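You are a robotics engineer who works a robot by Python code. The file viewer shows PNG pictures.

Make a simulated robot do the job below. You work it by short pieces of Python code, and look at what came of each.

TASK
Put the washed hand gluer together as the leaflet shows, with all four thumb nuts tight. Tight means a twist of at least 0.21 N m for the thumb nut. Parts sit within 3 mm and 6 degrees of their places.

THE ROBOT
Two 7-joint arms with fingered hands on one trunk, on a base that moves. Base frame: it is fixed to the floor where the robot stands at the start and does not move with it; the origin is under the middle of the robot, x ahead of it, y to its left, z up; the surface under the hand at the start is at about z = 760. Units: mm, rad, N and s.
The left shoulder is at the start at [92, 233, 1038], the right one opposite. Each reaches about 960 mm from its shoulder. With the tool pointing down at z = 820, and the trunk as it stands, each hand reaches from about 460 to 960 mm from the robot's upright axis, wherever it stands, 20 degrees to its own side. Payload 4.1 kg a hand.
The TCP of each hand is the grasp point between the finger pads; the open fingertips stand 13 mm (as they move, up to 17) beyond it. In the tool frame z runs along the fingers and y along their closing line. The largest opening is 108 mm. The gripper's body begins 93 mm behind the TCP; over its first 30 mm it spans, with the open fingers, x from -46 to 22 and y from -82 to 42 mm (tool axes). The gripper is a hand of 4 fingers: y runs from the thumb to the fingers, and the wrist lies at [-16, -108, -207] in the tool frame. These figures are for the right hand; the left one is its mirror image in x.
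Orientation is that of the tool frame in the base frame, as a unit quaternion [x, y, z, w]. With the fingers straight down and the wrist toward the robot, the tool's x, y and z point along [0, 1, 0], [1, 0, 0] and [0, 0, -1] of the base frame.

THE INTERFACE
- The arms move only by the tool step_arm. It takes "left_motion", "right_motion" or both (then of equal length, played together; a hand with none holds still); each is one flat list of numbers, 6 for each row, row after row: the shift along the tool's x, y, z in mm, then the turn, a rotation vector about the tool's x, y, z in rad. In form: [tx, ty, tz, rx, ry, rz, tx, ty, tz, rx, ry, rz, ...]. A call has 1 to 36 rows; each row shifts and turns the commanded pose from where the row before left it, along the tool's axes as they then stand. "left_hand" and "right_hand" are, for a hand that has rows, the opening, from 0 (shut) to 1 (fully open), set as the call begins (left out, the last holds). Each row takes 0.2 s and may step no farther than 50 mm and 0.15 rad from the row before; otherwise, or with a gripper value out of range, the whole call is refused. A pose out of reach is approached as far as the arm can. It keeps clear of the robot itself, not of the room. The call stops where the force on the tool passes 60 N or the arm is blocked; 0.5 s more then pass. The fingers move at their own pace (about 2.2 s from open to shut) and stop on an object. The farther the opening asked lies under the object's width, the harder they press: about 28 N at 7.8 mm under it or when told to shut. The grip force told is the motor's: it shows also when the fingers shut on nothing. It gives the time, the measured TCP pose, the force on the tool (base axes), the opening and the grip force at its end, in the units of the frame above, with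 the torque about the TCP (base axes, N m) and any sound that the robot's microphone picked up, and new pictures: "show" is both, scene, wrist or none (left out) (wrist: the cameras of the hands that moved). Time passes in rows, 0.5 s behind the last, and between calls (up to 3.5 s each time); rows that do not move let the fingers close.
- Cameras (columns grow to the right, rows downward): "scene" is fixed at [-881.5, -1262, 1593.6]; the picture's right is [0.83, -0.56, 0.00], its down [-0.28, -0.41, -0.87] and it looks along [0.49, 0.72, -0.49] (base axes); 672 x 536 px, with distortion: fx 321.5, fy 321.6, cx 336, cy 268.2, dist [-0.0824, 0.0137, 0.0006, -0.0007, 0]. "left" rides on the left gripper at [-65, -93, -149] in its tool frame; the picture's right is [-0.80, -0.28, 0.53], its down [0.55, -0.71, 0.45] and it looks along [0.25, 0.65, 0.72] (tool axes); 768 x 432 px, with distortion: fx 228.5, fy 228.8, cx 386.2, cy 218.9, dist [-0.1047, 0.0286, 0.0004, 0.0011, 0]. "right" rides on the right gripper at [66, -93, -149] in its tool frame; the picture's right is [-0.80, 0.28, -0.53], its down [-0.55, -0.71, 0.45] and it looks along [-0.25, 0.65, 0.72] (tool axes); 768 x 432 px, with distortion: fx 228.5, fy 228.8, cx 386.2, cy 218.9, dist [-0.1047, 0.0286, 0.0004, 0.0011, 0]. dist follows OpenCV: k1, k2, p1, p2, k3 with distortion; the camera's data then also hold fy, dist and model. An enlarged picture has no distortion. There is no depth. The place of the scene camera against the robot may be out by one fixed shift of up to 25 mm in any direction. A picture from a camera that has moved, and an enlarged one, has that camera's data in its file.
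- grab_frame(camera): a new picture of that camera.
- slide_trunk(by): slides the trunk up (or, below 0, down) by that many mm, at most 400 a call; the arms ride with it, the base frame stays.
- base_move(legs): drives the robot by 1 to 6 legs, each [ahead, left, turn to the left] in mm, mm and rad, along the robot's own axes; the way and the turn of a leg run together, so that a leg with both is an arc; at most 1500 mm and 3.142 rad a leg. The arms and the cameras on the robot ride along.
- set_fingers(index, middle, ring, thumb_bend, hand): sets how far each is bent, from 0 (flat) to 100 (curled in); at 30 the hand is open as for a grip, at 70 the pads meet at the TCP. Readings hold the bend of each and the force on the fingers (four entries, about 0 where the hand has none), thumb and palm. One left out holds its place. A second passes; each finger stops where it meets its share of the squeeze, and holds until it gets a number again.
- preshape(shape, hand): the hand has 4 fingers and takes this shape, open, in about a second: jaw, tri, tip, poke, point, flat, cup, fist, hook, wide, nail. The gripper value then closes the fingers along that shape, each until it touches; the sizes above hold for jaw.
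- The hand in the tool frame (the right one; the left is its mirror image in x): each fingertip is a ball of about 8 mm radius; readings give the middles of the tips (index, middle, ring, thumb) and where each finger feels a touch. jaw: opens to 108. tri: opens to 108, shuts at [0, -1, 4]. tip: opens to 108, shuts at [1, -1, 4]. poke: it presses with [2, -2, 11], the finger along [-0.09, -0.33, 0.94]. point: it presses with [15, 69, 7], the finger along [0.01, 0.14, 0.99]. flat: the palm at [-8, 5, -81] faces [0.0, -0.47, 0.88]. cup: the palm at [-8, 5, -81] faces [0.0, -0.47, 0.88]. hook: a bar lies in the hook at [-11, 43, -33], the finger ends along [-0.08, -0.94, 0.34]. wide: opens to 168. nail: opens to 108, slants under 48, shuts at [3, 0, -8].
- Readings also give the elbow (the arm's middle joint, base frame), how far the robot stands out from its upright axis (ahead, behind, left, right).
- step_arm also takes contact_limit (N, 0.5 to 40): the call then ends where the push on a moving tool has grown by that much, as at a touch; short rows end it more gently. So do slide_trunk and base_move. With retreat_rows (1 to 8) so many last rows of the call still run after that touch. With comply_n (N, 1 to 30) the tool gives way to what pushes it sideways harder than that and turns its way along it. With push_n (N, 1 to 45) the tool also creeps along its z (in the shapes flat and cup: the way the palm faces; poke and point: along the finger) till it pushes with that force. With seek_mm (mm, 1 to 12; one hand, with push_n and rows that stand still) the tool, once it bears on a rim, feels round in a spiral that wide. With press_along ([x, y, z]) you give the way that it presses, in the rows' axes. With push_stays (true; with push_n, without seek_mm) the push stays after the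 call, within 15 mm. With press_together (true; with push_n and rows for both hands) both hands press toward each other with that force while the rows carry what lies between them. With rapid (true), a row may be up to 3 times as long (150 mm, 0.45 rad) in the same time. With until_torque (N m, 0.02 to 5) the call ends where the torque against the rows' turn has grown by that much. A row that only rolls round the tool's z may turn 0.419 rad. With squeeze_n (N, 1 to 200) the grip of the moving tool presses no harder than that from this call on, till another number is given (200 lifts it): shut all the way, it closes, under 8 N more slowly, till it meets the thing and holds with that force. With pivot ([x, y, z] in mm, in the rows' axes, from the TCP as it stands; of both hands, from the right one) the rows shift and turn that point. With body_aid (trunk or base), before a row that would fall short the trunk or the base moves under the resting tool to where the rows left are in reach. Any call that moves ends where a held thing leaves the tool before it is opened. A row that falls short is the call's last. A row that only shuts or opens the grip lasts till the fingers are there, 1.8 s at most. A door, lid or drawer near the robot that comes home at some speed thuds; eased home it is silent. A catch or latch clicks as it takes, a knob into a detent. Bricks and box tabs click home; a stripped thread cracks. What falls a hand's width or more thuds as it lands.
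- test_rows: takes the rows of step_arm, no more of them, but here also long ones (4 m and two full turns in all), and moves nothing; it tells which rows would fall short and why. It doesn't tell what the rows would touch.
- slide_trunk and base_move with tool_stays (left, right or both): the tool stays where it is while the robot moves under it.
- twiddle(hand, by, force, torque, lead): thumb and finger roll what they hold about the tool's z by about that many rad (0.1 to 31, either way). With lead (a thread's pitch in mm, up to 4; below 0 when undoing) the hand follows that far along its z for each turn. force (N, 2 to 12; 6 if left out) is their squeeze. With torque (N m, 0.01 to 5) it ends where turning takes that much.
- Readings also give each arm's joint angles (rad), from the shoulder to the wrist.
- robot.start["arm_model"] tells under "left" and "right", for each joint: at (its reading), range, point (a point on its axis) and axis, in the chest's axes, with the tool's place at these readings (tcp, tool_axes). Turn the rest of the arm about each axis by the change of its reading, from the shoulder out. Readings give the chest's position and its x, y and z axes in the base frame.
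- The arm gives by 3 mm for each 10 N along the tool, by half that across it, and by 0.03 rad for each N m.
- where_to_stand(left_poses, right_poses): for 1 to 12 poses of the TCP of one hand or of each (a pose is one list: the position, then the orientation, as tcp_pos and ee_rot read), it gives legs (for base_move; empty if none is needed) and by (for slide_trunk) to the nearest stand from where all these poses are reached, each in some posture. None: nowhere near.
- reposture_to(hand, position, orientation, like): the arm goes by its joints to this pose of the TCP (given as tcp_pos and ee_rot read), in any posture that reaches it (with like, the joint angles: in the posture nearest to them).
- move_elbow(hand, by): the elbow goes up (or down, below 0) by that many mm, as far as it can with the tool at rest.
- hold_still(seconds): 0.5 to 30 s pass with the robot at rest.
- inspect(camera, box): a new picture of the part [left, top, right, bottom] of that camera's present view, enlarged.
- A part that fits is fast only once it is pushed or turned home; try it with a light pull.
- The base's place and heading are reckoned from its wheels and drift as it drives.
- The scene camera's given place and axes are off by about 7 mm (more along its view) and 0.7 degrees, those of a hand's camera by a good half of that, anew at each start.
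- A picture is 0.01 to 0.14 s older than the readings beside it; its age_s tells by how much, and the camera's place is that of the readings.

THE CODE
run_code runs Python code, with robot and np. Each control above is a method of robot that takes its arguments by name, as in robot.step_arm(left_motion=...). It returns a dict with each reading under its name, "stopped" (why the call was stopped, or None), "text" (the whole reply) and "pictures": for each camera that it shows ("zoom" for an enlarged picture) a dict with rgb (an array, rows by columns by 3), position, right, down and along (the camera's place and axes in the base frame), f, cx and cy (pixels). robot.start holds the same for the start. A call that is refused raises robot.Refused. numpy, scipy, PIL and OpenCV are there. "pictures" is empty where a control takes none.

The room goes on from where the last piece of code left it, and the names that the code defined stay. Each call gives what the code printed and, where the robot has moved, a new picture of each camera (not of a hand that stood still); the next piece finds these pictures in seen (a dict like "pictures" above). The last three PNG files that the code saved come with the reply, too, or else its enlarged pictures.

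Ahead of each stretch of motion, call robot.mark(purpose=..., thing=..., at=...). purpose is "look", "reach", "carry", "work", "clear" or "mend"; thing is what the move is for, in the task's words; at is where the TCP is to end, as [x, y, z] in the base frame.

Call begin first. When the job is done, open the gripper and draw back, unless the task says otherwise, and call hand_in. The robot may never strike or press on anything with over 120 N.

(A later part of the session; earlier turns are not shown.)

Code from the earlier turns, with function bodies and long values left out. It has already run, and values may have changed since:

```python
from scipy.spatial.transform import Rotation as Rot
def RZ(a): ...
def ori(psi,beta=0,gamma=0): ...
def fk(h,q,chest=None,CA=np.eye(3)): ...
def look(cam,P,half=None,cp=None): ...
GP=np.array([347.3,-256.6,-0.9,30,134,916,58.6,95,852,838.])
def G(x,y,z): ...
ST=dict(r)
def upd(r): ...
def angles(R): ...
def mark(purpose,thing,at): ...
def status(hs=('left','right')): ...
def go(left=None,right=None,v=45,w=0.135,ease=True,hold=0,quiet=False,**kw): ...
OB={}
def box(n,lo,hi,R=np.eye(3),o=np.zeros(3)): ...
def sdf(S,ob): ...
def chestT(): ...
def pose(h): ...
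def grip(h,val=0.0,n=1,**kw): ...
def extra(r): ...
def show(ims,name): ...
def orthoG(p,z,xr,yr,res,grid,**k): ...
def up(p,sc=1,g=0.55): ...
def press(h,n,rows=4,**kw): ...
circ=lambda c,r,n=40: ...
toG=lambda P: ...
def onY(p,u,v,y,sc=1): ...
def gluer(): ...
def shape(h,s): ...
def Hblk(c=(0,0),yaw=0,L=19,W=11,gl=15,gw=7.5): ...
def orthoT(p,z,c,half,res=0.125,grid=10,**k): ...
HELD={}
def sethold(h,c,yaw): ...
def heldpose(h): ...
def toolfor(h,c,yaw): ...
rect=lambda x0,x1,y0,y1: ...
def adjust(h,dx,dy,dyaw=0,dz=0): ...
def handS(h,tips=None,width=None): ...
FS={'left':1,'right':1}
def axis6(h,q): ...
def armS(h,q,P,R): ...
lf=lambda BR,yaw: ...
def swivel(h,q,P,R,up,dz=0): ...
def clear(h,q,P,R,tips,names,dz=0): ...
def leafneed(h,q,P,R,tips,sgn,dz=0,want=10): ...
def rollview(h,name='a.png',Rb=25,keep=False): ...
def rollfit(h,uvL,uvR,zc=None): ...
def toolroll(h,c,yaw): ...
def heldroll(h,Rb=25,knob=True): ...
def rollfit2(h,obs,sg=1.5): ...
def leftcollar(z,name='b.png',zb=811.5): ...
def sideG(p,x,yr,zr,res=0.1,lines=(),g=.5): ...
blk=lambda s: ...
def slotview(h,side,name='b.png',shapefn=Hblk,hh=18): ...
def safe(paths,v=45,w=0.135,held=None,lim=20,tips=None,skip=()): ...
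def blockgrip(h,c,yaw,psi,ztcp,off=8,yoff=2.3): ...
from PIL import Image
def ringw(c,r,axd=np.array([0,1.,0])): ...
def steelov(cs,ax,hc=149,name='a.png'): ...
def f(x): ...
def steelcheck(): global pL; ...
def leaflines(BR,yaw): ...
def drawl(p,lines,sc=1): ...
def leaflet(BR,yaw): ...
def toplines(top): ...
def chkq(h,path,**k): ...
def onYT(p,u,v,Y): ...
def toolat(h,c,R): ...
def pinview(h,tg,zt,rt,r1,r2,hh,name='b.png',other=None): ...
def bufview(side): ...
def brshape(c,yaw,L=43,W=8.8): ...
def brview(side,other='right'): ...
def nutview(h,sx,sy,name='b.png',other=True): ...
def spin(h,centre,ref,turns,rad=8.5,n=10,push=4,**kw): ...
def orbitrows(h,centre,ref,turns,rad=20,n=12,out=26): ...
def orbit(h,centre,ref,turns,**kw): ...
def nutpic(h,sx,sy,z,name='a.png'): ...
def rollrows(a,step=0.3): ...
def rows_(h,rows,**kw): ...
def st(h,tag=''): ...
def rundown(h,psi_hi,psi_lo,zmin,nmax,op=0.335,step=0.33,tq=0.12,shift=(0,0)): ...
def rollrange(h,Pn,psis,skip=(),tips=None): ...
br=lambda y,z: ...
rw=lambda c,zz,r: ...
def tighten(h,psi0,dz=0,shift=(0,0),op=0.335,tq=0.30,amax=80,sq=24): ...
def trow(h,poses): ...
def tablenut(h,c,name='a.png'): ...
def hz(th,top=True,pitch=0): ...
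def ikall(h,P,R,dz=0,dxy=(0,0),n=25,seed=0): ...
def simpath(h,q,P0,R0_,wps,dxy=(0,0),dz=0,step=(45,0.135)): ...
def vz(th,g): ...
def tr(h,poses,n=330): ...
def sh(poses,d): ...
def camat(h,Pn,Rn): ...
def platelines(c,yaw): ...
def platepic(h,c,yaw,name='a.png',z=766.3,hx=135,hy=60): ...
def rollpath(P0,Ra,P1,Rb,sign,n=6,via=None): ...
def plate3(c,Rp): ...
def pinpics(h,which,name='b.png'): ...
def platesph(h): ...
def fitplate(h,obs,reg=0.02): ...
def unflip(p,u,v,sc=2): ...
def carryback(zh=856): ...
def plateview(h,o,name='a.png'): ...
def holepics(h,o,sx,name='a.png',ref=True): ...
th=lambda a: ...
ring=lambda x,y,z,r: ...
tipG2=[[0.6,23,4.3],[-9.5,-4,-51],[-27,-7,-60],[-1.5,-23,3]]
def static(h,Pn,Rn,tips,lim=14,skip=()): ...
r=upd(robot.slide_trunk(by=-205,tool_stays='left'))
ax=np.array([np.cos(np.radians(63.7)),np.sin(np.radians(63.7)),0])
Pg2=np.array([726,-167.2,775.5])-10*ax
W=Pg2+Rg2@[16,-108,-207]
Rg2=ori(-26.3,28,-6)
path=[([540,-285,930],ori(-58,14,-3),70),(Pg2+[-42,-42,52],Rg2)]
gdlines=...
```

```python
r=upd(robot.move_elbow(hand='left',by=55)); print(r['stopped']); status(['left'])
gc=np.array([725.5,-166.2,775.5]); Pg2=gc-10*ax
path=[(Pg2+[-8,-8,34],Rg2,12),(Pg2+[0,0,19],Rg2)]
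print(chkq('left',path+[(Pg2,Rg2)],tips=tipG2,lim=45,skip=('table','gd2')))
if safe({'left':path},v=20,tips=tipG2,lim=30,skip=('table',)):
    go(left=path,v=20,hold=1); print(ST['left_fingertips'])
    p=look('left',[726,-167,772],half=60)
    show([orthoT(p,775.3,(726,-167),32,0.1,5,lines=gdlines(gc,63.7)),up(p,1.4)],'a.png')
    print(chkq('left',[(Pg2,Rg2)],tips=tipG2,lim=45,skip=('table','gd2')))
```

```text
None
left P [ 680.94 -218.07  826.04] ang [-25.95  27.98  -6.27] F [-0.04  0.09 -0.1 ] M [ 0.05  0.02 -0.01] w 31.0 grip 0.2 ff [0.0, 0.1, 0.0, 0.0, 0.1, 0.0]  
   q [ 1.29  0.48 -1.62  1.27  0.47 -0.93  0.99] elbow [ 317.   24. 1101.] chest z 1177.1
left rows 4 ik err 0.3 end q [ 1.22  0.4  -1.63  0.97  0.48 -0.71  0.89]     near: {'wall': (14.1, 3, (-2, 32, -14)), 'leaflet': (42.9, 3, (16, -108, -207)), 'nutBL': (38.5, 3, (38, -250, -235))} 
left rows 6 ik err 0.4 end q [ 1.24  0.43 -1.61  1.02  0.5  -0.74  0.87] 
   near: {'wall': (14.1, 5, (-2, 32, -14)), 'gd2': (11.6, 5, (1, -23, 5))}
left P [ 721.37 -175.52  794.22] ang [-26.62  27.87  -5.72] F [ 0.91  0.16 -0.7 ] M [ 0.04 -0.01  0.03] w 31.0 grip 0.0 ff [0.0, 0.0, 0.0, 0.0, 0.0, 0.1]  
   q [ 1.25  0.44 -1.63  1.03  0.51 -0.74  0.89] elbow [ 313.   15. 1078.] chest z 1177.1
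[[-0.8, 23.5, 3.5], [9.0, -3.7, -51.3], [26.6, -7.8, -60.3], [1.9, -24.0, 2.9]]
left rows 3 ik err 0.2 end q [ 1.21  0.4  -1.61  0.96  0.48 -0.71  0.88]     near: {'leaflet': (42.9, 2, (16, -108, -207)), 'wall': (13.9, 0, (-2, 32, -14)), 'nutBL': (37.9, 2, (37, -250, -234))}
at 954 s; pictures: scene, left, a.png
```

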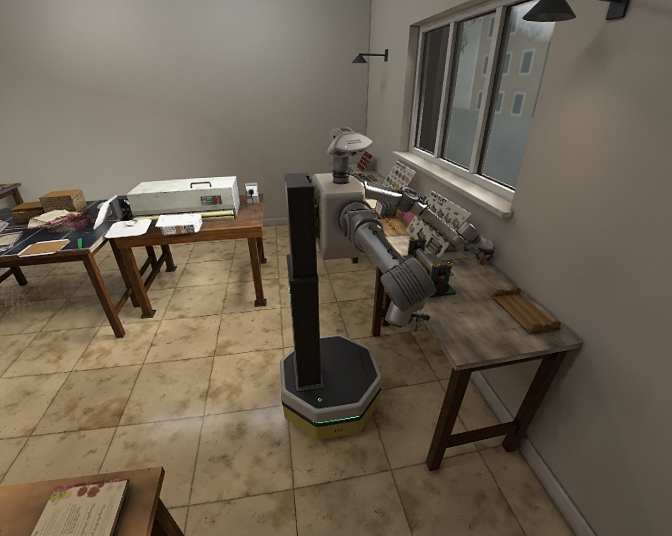

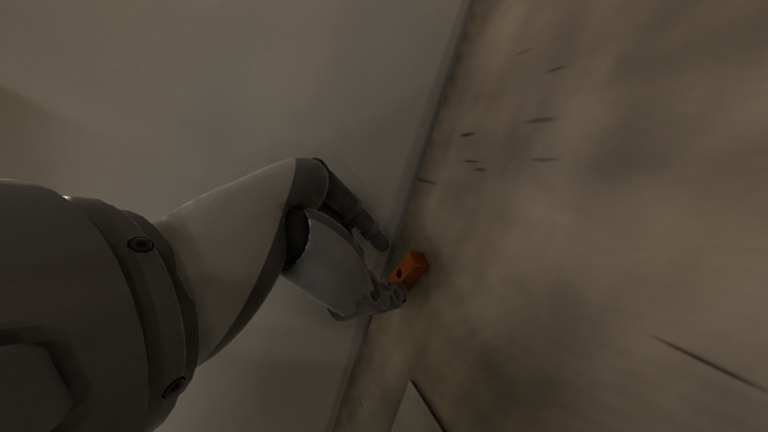

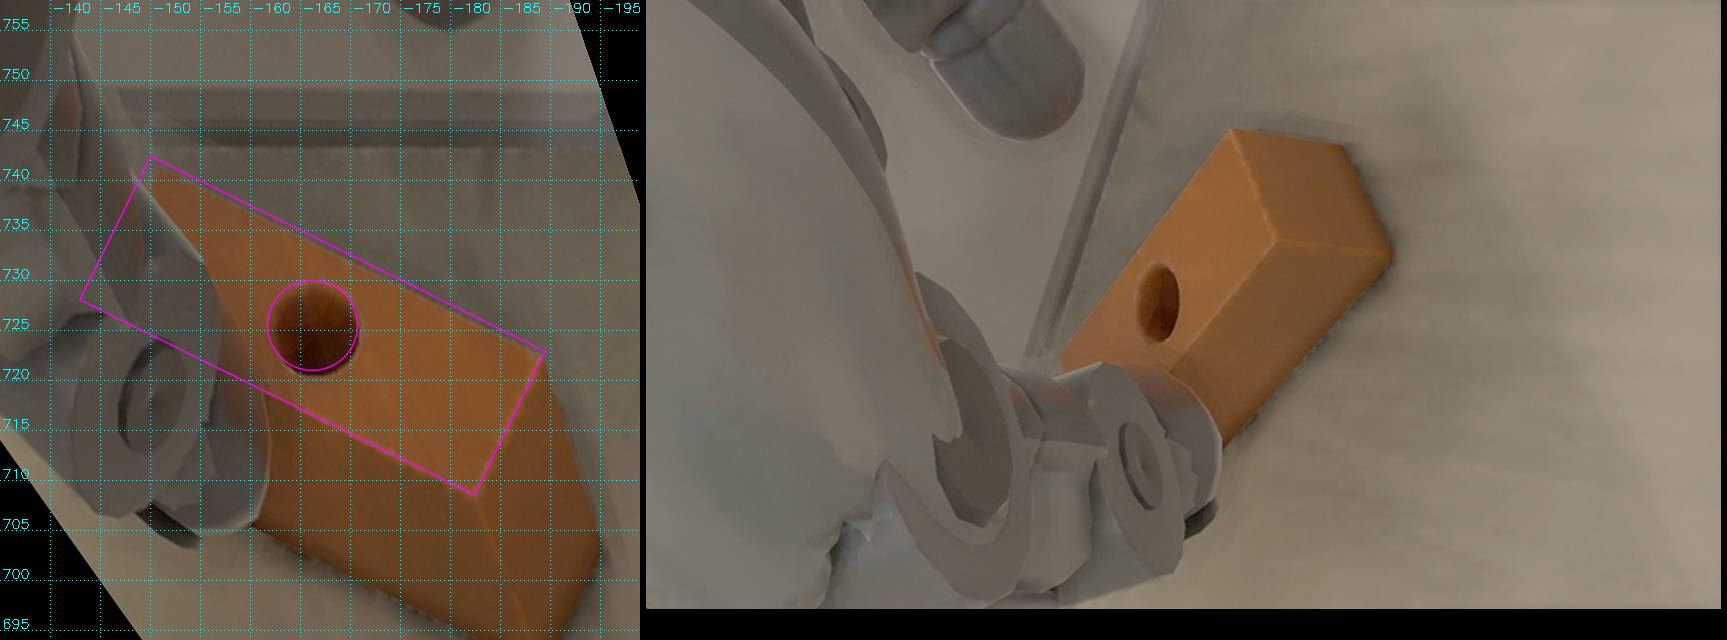

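```python
gc=np.array([725.1,-166.3,774.8]); Rg2=ori(-26.3,28,-2); Pg2=gc-11*ax
r=go(left=[(Pg2+[0,0,7],Rg2),(Pg2,Rg2)],v=5,contact_limit=3)
grip('left',0.0,n=5,squeeze_n=10)
p=look('left',[726,-167,772],half=50)
show([orthoT(p,775.3,(726,-167),32,0.1,5,lines=gdlines(gc,63.7)),up(p,1.4)],'a.png')
```

```text
left P [ 720.82 -176.44  775.08] ang [-26.38  28.03  -2.11] F [0.31 0.56 0.  ] M [ 0.02 -0.    0.02] w 31.0 grip 0.0 ff [0.1, 0.0, 0.0, 0.0, 0.1, 0.0]  
   q [ 1.25  0.38 -1.64  0.94  0.59 -0.76  0.82] elbow [ 314.   -9. 1076.] chest z 1177.1
left P [ 720.9  -176.24  775.09] ang [-26.37  28.03  -2.12] F [-0.22 -0.52  0.1 ] M [ 0.01  0.04 -0.01] w 11.4 grip 10.1 ff [9.2, 0.1, 0.1, 0.0, 9.2, 0.1] [[-0.5, 8.3, 4.4], None, None, [0.2, -8.4, 2.8]] 
   q [ 1.25  0.38 -1.64  0.94  0.59 -0.76  0.82] elbow [ 314.   -9. 1076.] chest z 1177.1
   tips [[-0.9, 13.2, 4.7], [9.6, -1.8, -63.8], [26.8, -2.8, -70.9], [-0.1, -13.6, 3.3]]
at 959 s; pictures: scene, left, a.png
```

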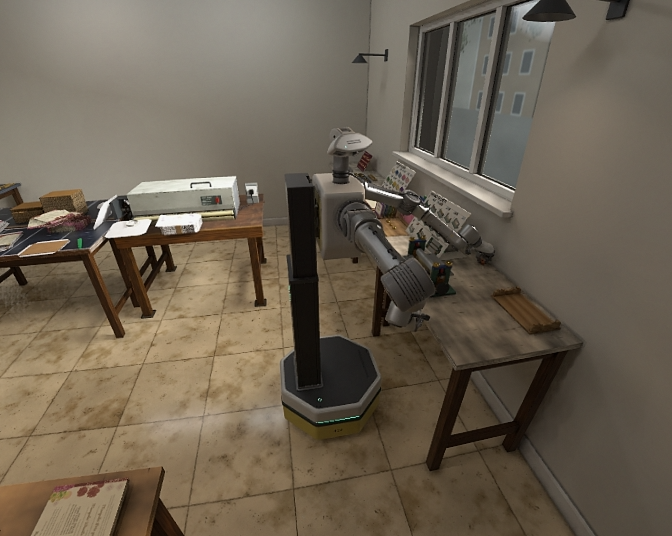

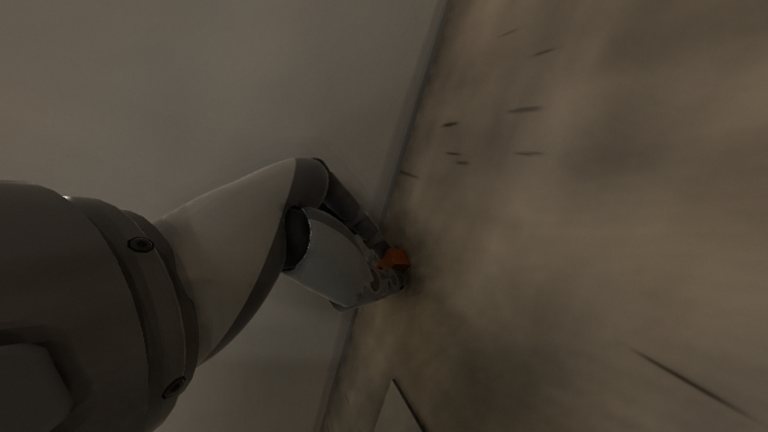

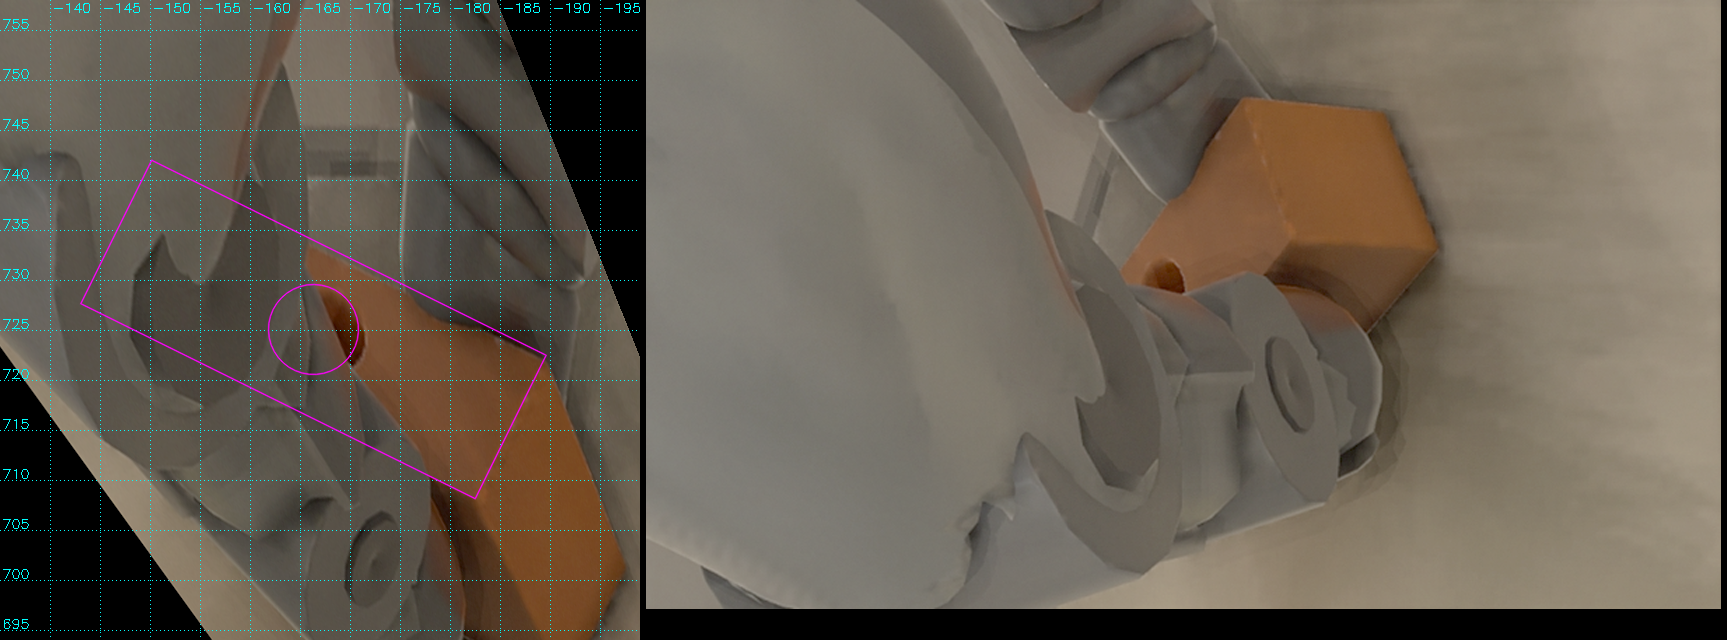

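```python
sethold('left',[724.6,-166.9,775.3],63.7); OB.pop('gd2',None)
def gdsph(h):
    c,Rh=HELD[h]; return [np.r_[c+Rh@[a,0,-7.6],8] for a in(-14,-5,5,14)]
Pt,Rt=toolfor('left',G(-59,-96.2,871.3),GP[2]); print(toG(Pt),angles(Rt))
P,R=pose('left')
path=[(P+[-3,-3,25],R,12),([680,-220,835],R,40),([540,-280,945],ori(-58,18,-3),70),([330,-310,945],ori(-86,26,-2),35),(Pt+[-8,8,28],Rt,14),(Pt,Rt)]
ok=safe({'left':path},v=38,held=gdsph('left'),lim=25)
print(static('left',Pt+[0,0,-16.7],Rt,tipG2,skip=('pinFR','plateF'),lim=20))
print(tr('left',[(a[0],a[1]) for a in path]+[(Pt+[0,0,-17],Rt)]))
```

```text
held at [ 8.94 -1.01  4.49]
[-69.01 -97.03 871.09] [-90.33  28.03  -2.12]
left rows 18 ik err 0.3 end q [ 1.17  0.62 -1.68  2.4   0.21 -1.08  0.59] 
   near: {'table': (12.2, 0, (-7, -1, 5)), 'wall': (14.1, 0, (29, 23, -26)), 'steel': (19.0, 17, (18, -2, 18)), 'nutFR': (3.1, 17, (29, 23, -26)), 'postFR': (10.5, 17, (29, 23, -26)), 'studFR': (17.4, 17, (29, 23, -26)), 'pinFR': (4.7, 17, (1, -1, 9)), 'bridgeR': (5.8, 17, (29, 23, -26)), 'glue': (23.0, 17, (18, -2, 18)), 'plateF': (16.4, 17, (-7, -1, 5))}
{'postFR': (6.6, 0, (29, 23, -26)), 'studFR': (17.2, 0, (29, 23, -26)), 'bridgeR': (6.8, 0, (29, 23, -26)), 'nutFR': (7.7, 0, (31, 24, -40))}
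every row is in reach
at 959 s; pictures: scene
```

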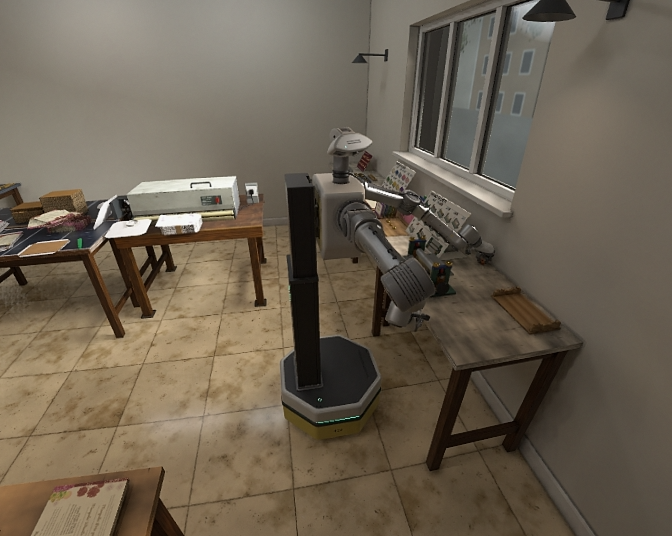

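```python
Ph=Pt+[-3,12,1.5]
path=[(P+[-3,-3,25],R,12),([680,-220,835],R,40),([540,-275,945],ori(-58,18,-3),70),([325,-295,945],ori(-86,26,-2),35),(Ph+[-5,10,26],Rt,14),(Ph,Rt)]
mark('carry','orange guide',Pt+[0,0,-16.7])
def gd3(c,Rg_):
    L=[[c+Rg_@[a,b,z] for a,b in rect(-22,22,-8,8)] for z in(0,-15.3)]
    return L+[[c+Rg_@[a,b,0] for a,b in circ((0,0),4.5)]]
def gdview(h,sy,name='a.png'):
    c,Rg_=heldpose(h); print('guide',toG(c).round(1),Rot.from_matrix(Rg_).as_euler('ZYX',degrees=True).round(1))
    pin=[[G(a,b,851.8) for a,b in circ((-59,96.2*sy),2.25)],[G(a,b,839.3) for a,b in circ((-59,96.2*sy),4.5)],[G(a,b,839.3) for a,b in rect(-86.75,-31.25,-108,108)]]
    m=(c+G(-59,96.2*sy,840))/2; p=look(h,m,half=52); o=look('right' if h=='left' else 'left',m+[0,0,12],half=70)
    ims=[drawl(p,gd3(c,Rg_)+pin,1.3)]+([drawl(o,gd3(c,Rg_)+pin,1.3)[::-1,::-1]] if o is not None else [])
    show(ims,name); return p,o
if safe({'left':path},v=36,held=gdsph('left'),lim=16):
    go(left=path,v=36,hold=1); p,o=gdview('left',-1)
```

```text
left rows 19 ik err 0.2 end q [ 1.17  0.65 -1.69  2.43  0.2  -1.08  0.59] 
   near: {'table': (11.4, 0, (-7, -1, 5)), 'wall': (14.0, 0, (29, 23, -26)), 'nutFR': (11.5, 18, (29, 23, -26)), 'pinFR': (7.1, 18, (10, -1, 14))}
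left P [ 271.96 -343.65  872.25] ang [-90.33  27.74  -1.84] F [ 0.55  0.23 -0.4 ] M [ 0.   -0.01  0.01] w 12.3 grip 9.5 ff [9.5, 0.0, 0.0, 0.0, 9.5, 0.0] [[-1.2, 7.9, 3.4], None, None, [0.5, -8.1, 2.7]] 
   q [ 1.23  0.65 -1.74  2.43  0.18 -1.06  0.66] elbow [ 294.   97. 1099.] chest z 1176.4
guide [-62.6 -85.6 872.4] [-0.1  0.3  0.3]
at 963 s; pictures: scene, left
```

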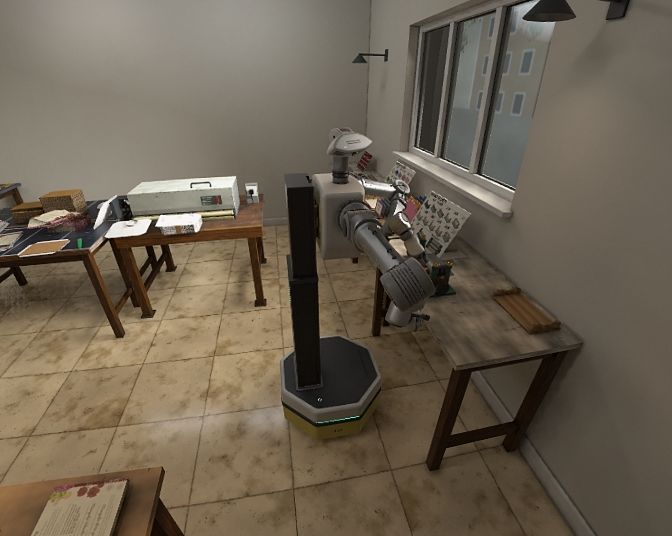

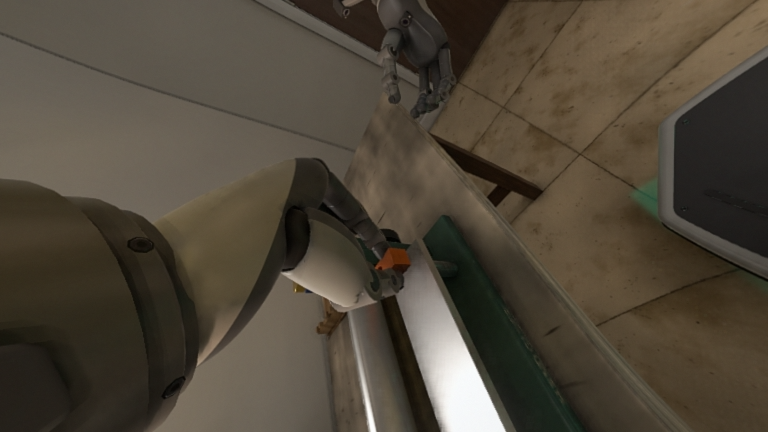

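View /workdir/runs/start0/a.png

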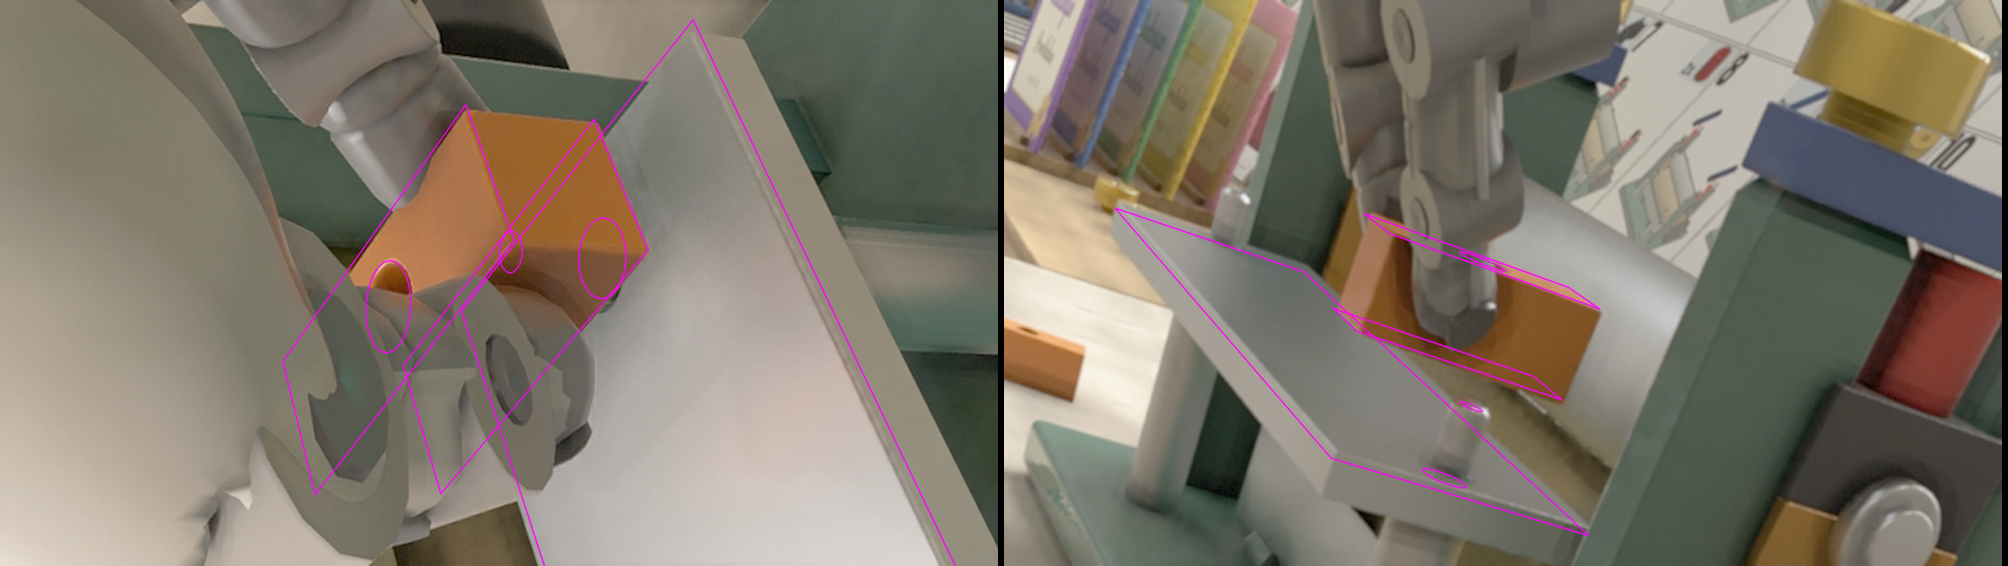

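```python
c,Rg_=heldpose('left'); cg=toG(c)
show([orthoG(p,839.3,(-92,-48),(-114,-80),0.08,4,g=.8,lines=[rect(-86.75,-31.25,-108,108),circ((-59,-96.2),4.5)]),orthoG(p,c[2],(-92,-48),(-104,-70),0.08,4,g=.8,lines=[rect(cg[0]-22,cg[0]+22,cg[1]-8,cg[1]+8),circ(cg,4.5)])],'a.png')
```

```text
at 963 s; pictures: a.png
```

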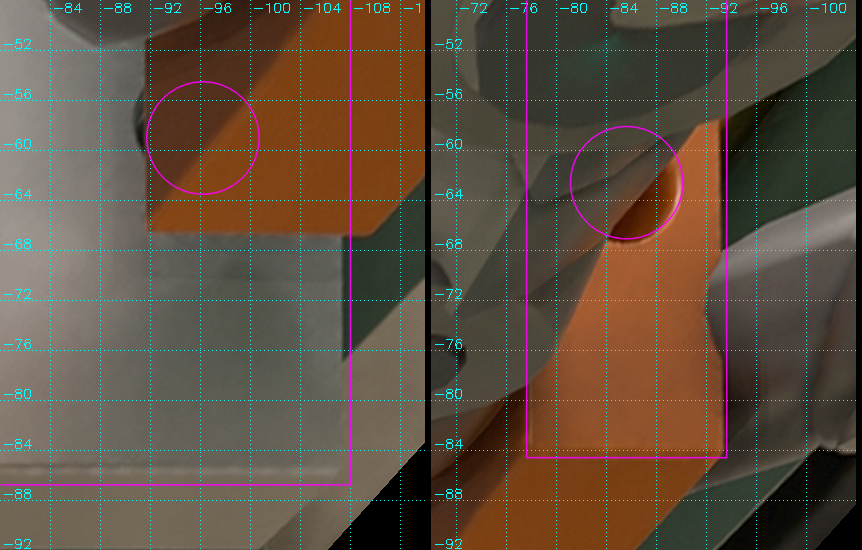

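View /workdir/runs/start0/a.png

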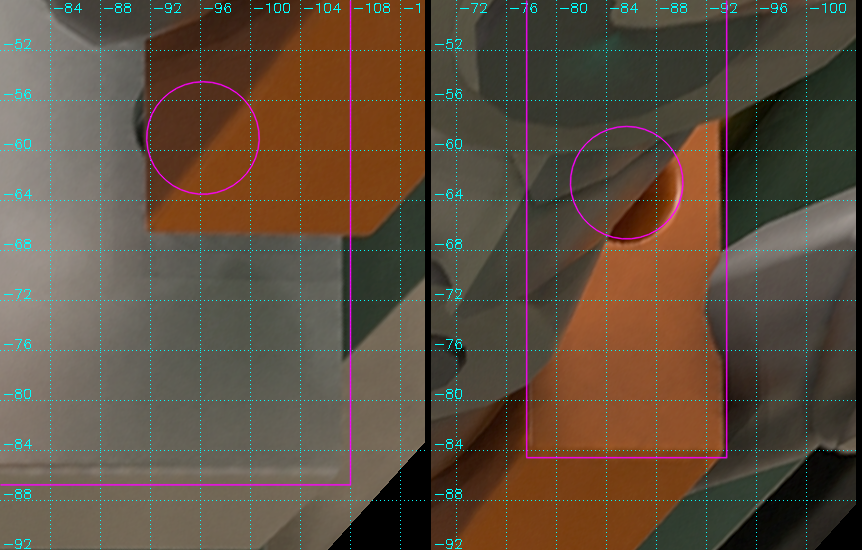

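```python
Pa,Ra=adjust('left',4.3,-10.3,-0.2)
r=go(left=[(Pa+[0,0,-2.5],Ra)],v=4,contact_limit=3)
p,o=gdview('left',-1,'b.png')
if not r['stopped']:
    r=go(left=[(Pa+[0,0,-19],Ra)],v=2.4,contact_limit=3)
    p,o=gdview('left',-1,'a.png')
```

```text
left P [ 276.92 -354.73  870.26] ang [-90.33  27.68  -1.79] F [-0.63 -0.04 -0.6 ] M [-0.01  0.03  0.05] w 12.0 grip 9.8 ff [9.1, 0.1, 0.0, 0.0, 9.1, 0.1] [[-1.1, 8.5, 4.0], None, None, [0.4, -8.6, 2.7]] 
   q [ 1.23  0.62 -1.73  2.4   0.2  -1.06  0.66] elbow [ 299.   81. 1096.] chest z 1176.4
guide [-57.6 -96.7 870.4] [-0.1  0.3  0.3]
STOPPED stopped in row 9 (left hand): the force on the tool changed by as much as was asked; the commanded pose now lies on the row's line, as far along as the tool got
  >> heard: snap
  >> stopped in row 9 (left hand): the force on the tool changed by as much as was asked; the commanded pose now lies on the row's line, as far along as the tool got
left P [ 275.52 -353.76  857.22] ang [-90.71  28.09  -2.  ] F [-0.63 -0.04  0.7 ] M [-0.04  0.04  0.03] w 10.8 grip 10.1 ff [8.2, 0.0, 0.0, 0.0, 8.7, 0.1] [[-1.3, 7.9, 3.4], None, None, [0.1, -8.2, 2.6]] 
   q [ 1.2   0.62 -1.75  2.38  0.15 -1.04  0.64] elbow [ 295.   86. 1080.] chest z 1176.4
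guide [-59.  -95.8 857.4] [-0.6 -0.1  0.1]
at 967 s; pictures: scene, right, left
```

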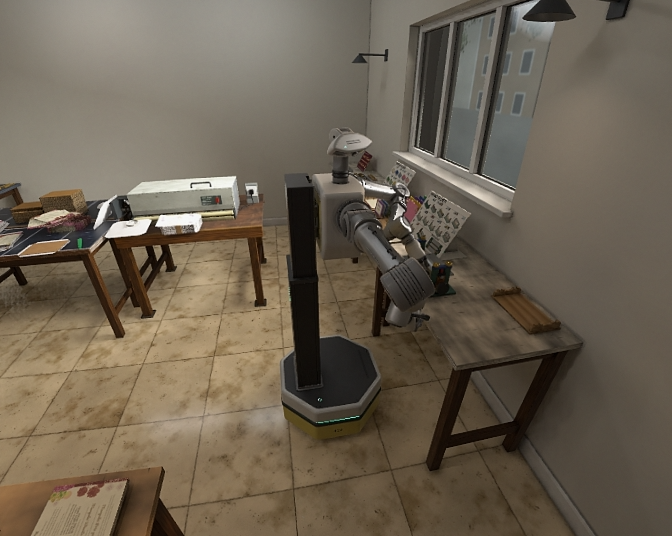

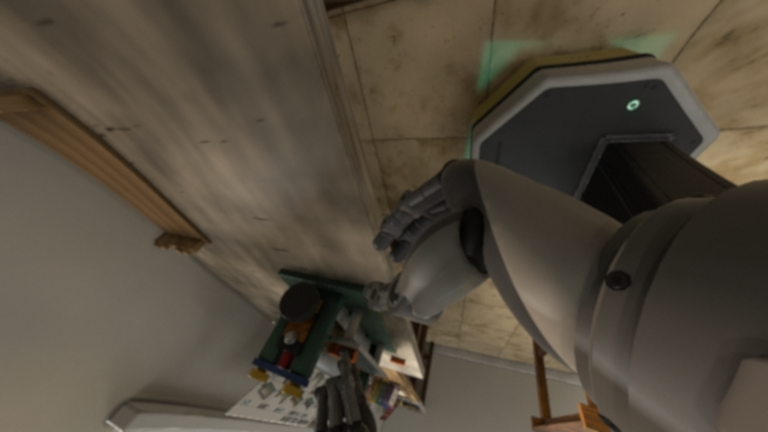

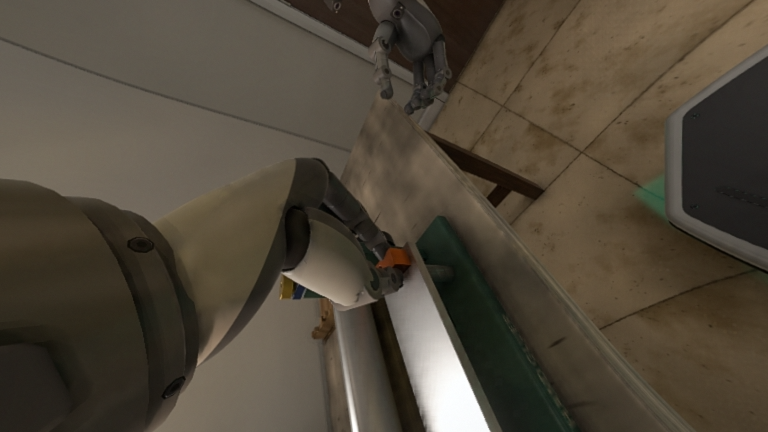

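View /workdir/runs/start0/a.png

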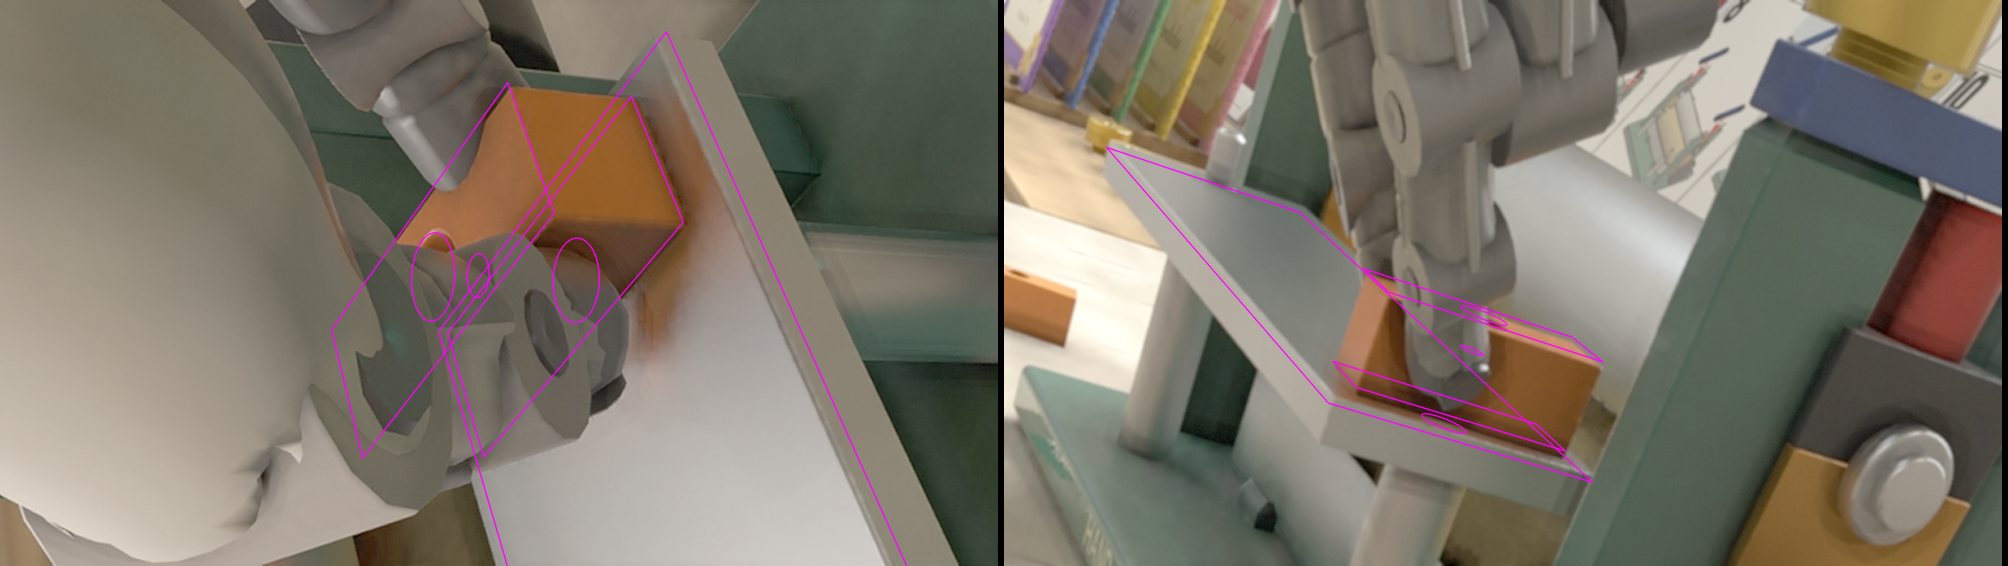

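```python
print(r['text'][-400:])
o=look('right',G(-59,-100,843),half=36)
show([up(o,1.3)[::-1,::-1],drawl(o,[[G(a,-104.2,z) for a,z in((-81,839.3),(-37,839.3),(-37,854.6),(-81,854.6),(-81,839.3))],[G(-86.75,-108,839.3),G(-31.25,-108,839.3),G(-31.25,-108,833),G(-86.75,-108,833),G(-86.75,-108,839.3)]],1.3)[::-1,::-1]],'a.png')
```

```text
, 257.0]
robot x, y, heading: [-240.6, -201.9, -0.395]
stands out: [521.0, 289.0, 442.0, 698.0]
chest position: [-236.1, -204.5, 1176.4]
chest axes: [[0.9225, -0.3861, -0.0023], [0.3861, 0.9225, 0.0014], [0.0016, -0.0022, 1.0]]
heard: snap
stopped in row 9 (left hand): the force on the tool changed by as much as was asked; the commanded pose now lies on the row's line, as far along as the tool got
at 967 s; pictures: none, as the robot has not moved
```

View /workdir/runs/start0/a.png

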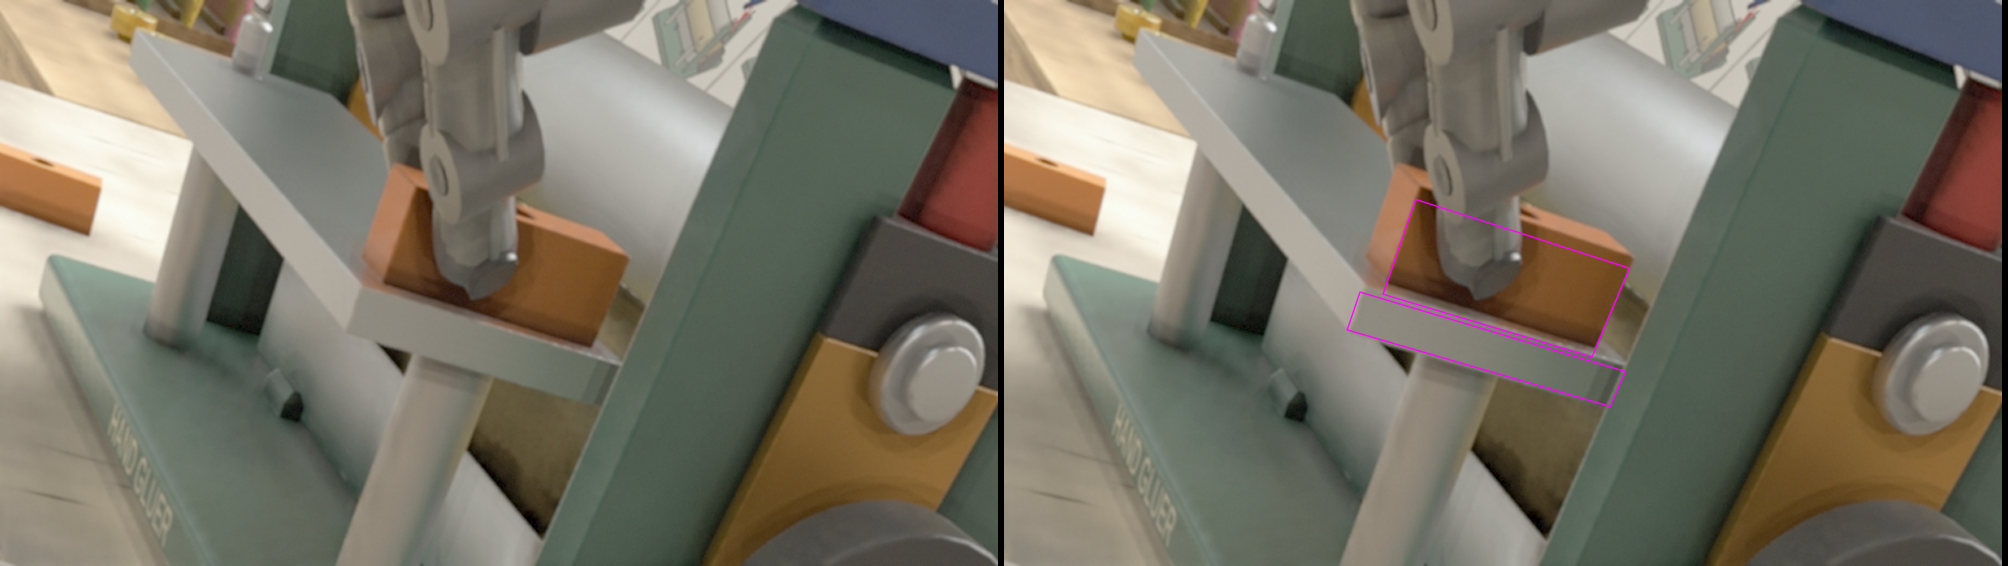

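```python
P,R=pose('left'); mark('work','orange guide',P+[0,0,-2])
r=go(left=[(P+[0,0,-3],R)],v=1.0,contact_limit=5,ease=False)
o=look('right',G(-59,-100,843),half=36)
show([up(o,1.3)[::-1,::-1],drawl(o,[[G(a,-104.2,z) for a,z in((-81,839.3),(-37,839.3),(-37,854.6),(-81,854.6),(-81,839.3))],[G(-86.75,-108,839.3),G(-31.25,-108,839.3),G(-31.25,-108,833),G(-86.75,-108,833),G(-86.75,-108,839.3)]],1.3)[::-1,::-1]],'a.png')
```

```text
STOPPED stopped in row 3 (left hand): the force on the tool changed by as much as was asked; the commanded pose now lies on the row's line, as far along as the tool got
  >> stopped in row 3 (left hand): the force on the tool changed by as much as was asked; the commanded pose now lies on the row's line, as far along as the tool got
left P [ 275.6  -354.05  856.93] ang [-90.7   28.1   -2.01] F [0.2 1.6 2.2] M [0.01 0.   0.03] w 12.0 grip 10.1 ff [8.2, 0.0, 0.0, 0.1, 9.0, 0.0] [[-1.3, 7.2, 4.0], None, None, [-0.2, -8.9, 2.9]] 
   q [ 1.2   0.62 -1.75  2.38  0.15 -1.04  0.64] elbow [ 294.   86. 1082.] chest z 1176.4
at 968 s; pictures: scene
```

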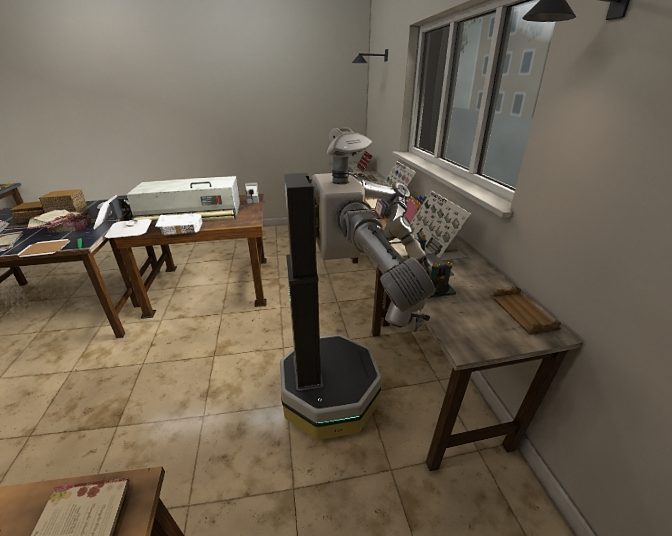

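View /workdir/runs/start0/a.png

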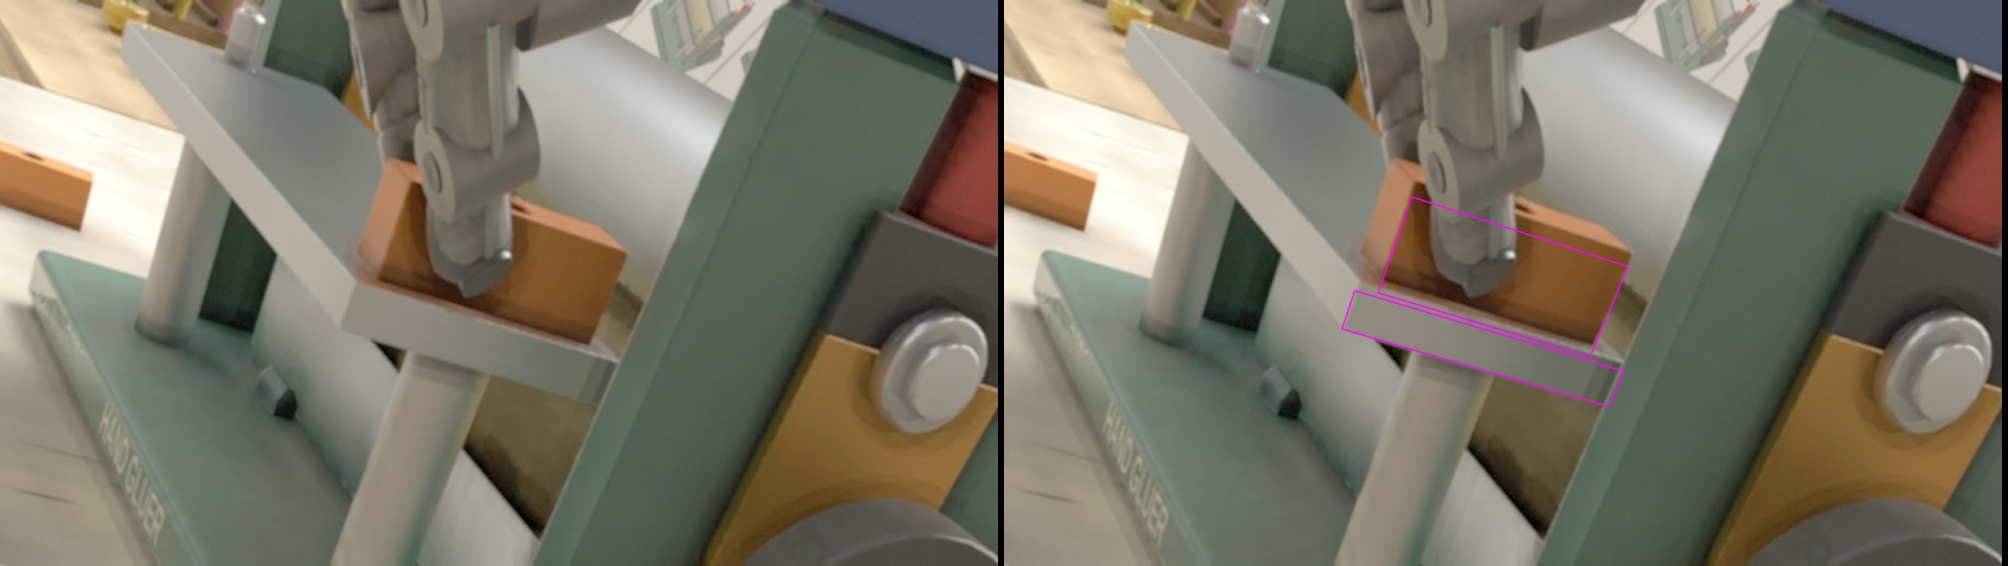

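```python
P,R=pose('left'); HELD.pop('left',None)
box('gdR',(-81,-104.2,840),(-37,-88.2,855.5),RZ(GP[2]),G(0,0,0))
print(static('left',G(-59-7,96.2,856),ori(-90,13),tipG2,skip=('pinFL','plateF'),lim=20))
a1=np.array([np.cos(np.radians(-11)),np.sin(np.radians(-11)),0]); Rg1=ori(-101,13); Pg1=np.array([278.7,23,774.5])-7*a1
path=[(P+[-14,4,32],R,14),([255,-200,915],ori(-95,18),60),([258,-40,890],ori(-101,13),50),(Pg1+[0,0,50],Rg1,15),(Pg1+[0,0,22],Rg1)]
print(tr('left',[(a[0],a[1]) for a in path]+[(Pg1,Rg1),(Pg1+[0,0,60],Rg1),(G(-75,110,900),ori(-92,13)),(G(-66,96,873),ori(-90,13)),(G(-66,96,856),ori(-90,13))]))
ok=safe({'left':path},v=20,tips=tipG2,lim=22)
```

```text
{'postFL': (12.5, 0, (2, -30, -12)), 'steel': (18.5, 0, (29, 23, -26)), 'bridgeL': (16.5, 0, (2, -37, -32)), 'nutFL': (13.2, 0, (27, -6, -53))}
every row is in reach 
left rows 25 ik err 9.8 end q [ 1.33  1.51 -2.23  2.05 -0.39  0.33  0.79] 
   near: {'postFR': (9.8, 0, (29, 23, -26)), 'studFR': (20.1, 0, (29, 23, -26)), 'pinFR': (9.1, 0, (2, -23, 5)), 'bridgeR': (8.5, 0, (29, 23, -26)), 'nutFR': (7.6, 0, (29, 23, -26)), 'plateF': (10.9, 0, (2, -23, 5)), 'gdR': (6.4, 0, (2, -23, 5)), 'nutFL': (19.8, 15, (29, 23, -26)), 'gd1': (11.6, 24, (-1, 23, 6))}
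at 968 s; pictures: scene
```

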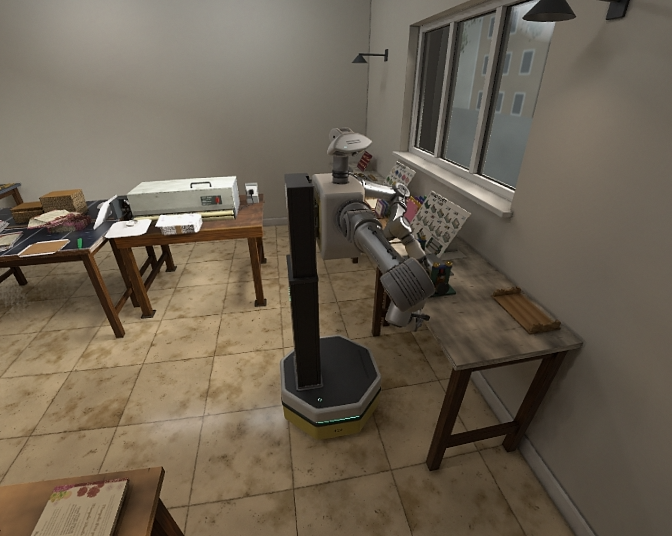

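```python
if safe({'left':path},v=34,tips=tipG2,lim=12):
    mark('clear','orange guide',path[0][0])
    r=rows_('left',[[0.]*6]*2,left_hand=0.27); st('left')
    mark('reach','orange guide',Pg1)
    go(left=path,v=34,hold=1)
    p=look('left',[278.7,23,772],half=55)
    show([orthoT(p,775.3,(279,23),32,0.1,5,lines=gdlines((278.7,23),-11)),up(p,1.4)],'a.png'); print(ST['left_fingertips'])
    o=look('right',G(-59,-100,843),half=45); Image.fromarray(up(o,1.3)[::-1,::-1]).save('b.png')
```

```text
left rows 16 ik err 14.6 end q [ 1.38  1.5  -2.31  2.07 -0.3   0.31  0.7 ] 
   near: {'pinFR': (11.6, 0, (-1, 23, 6)), 'bridgeR': (10.2, 0, (29, 23, -26)), 'nutFR': (8.0, 0, (29, 23, -26)), 'gdR': (7.7, 0, (-1, 23, 6)), 'gd1': (11.6, 15, (-1, 23, 6))}
 t 969.8 G [-69.2 -96.4 855.2] ang [-90.8  28.2  -1.7] F [-0.1, 0.9, 0.0] M [0.01, 0.04, 0.0] w 31.0 g 0.2  
left P [271.45  23.67 795.32] ang [-101.     12.85   -0.15] F [-0.32 -0.02  0.  ] M [ 0.01 -0.02  0.04] w 31.3 grip 0.1 ff [0.0, 0.1, 0.0, 0.0, 0.1, 0.0]  
   q [ 1.28  1.52 -2.17  2.05 -0.46  0.35  0.85] elbow [  95.  309. 1233.] chest z 1174.8
[[0.2, 22.5, 4.2], [8.7, -3.6, -51.2], [27.1, -7.7, -60.2], [0.2, -23.0, 3.9]]
at 974 s; pictures: scene, right, left, a.png, b.png
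```

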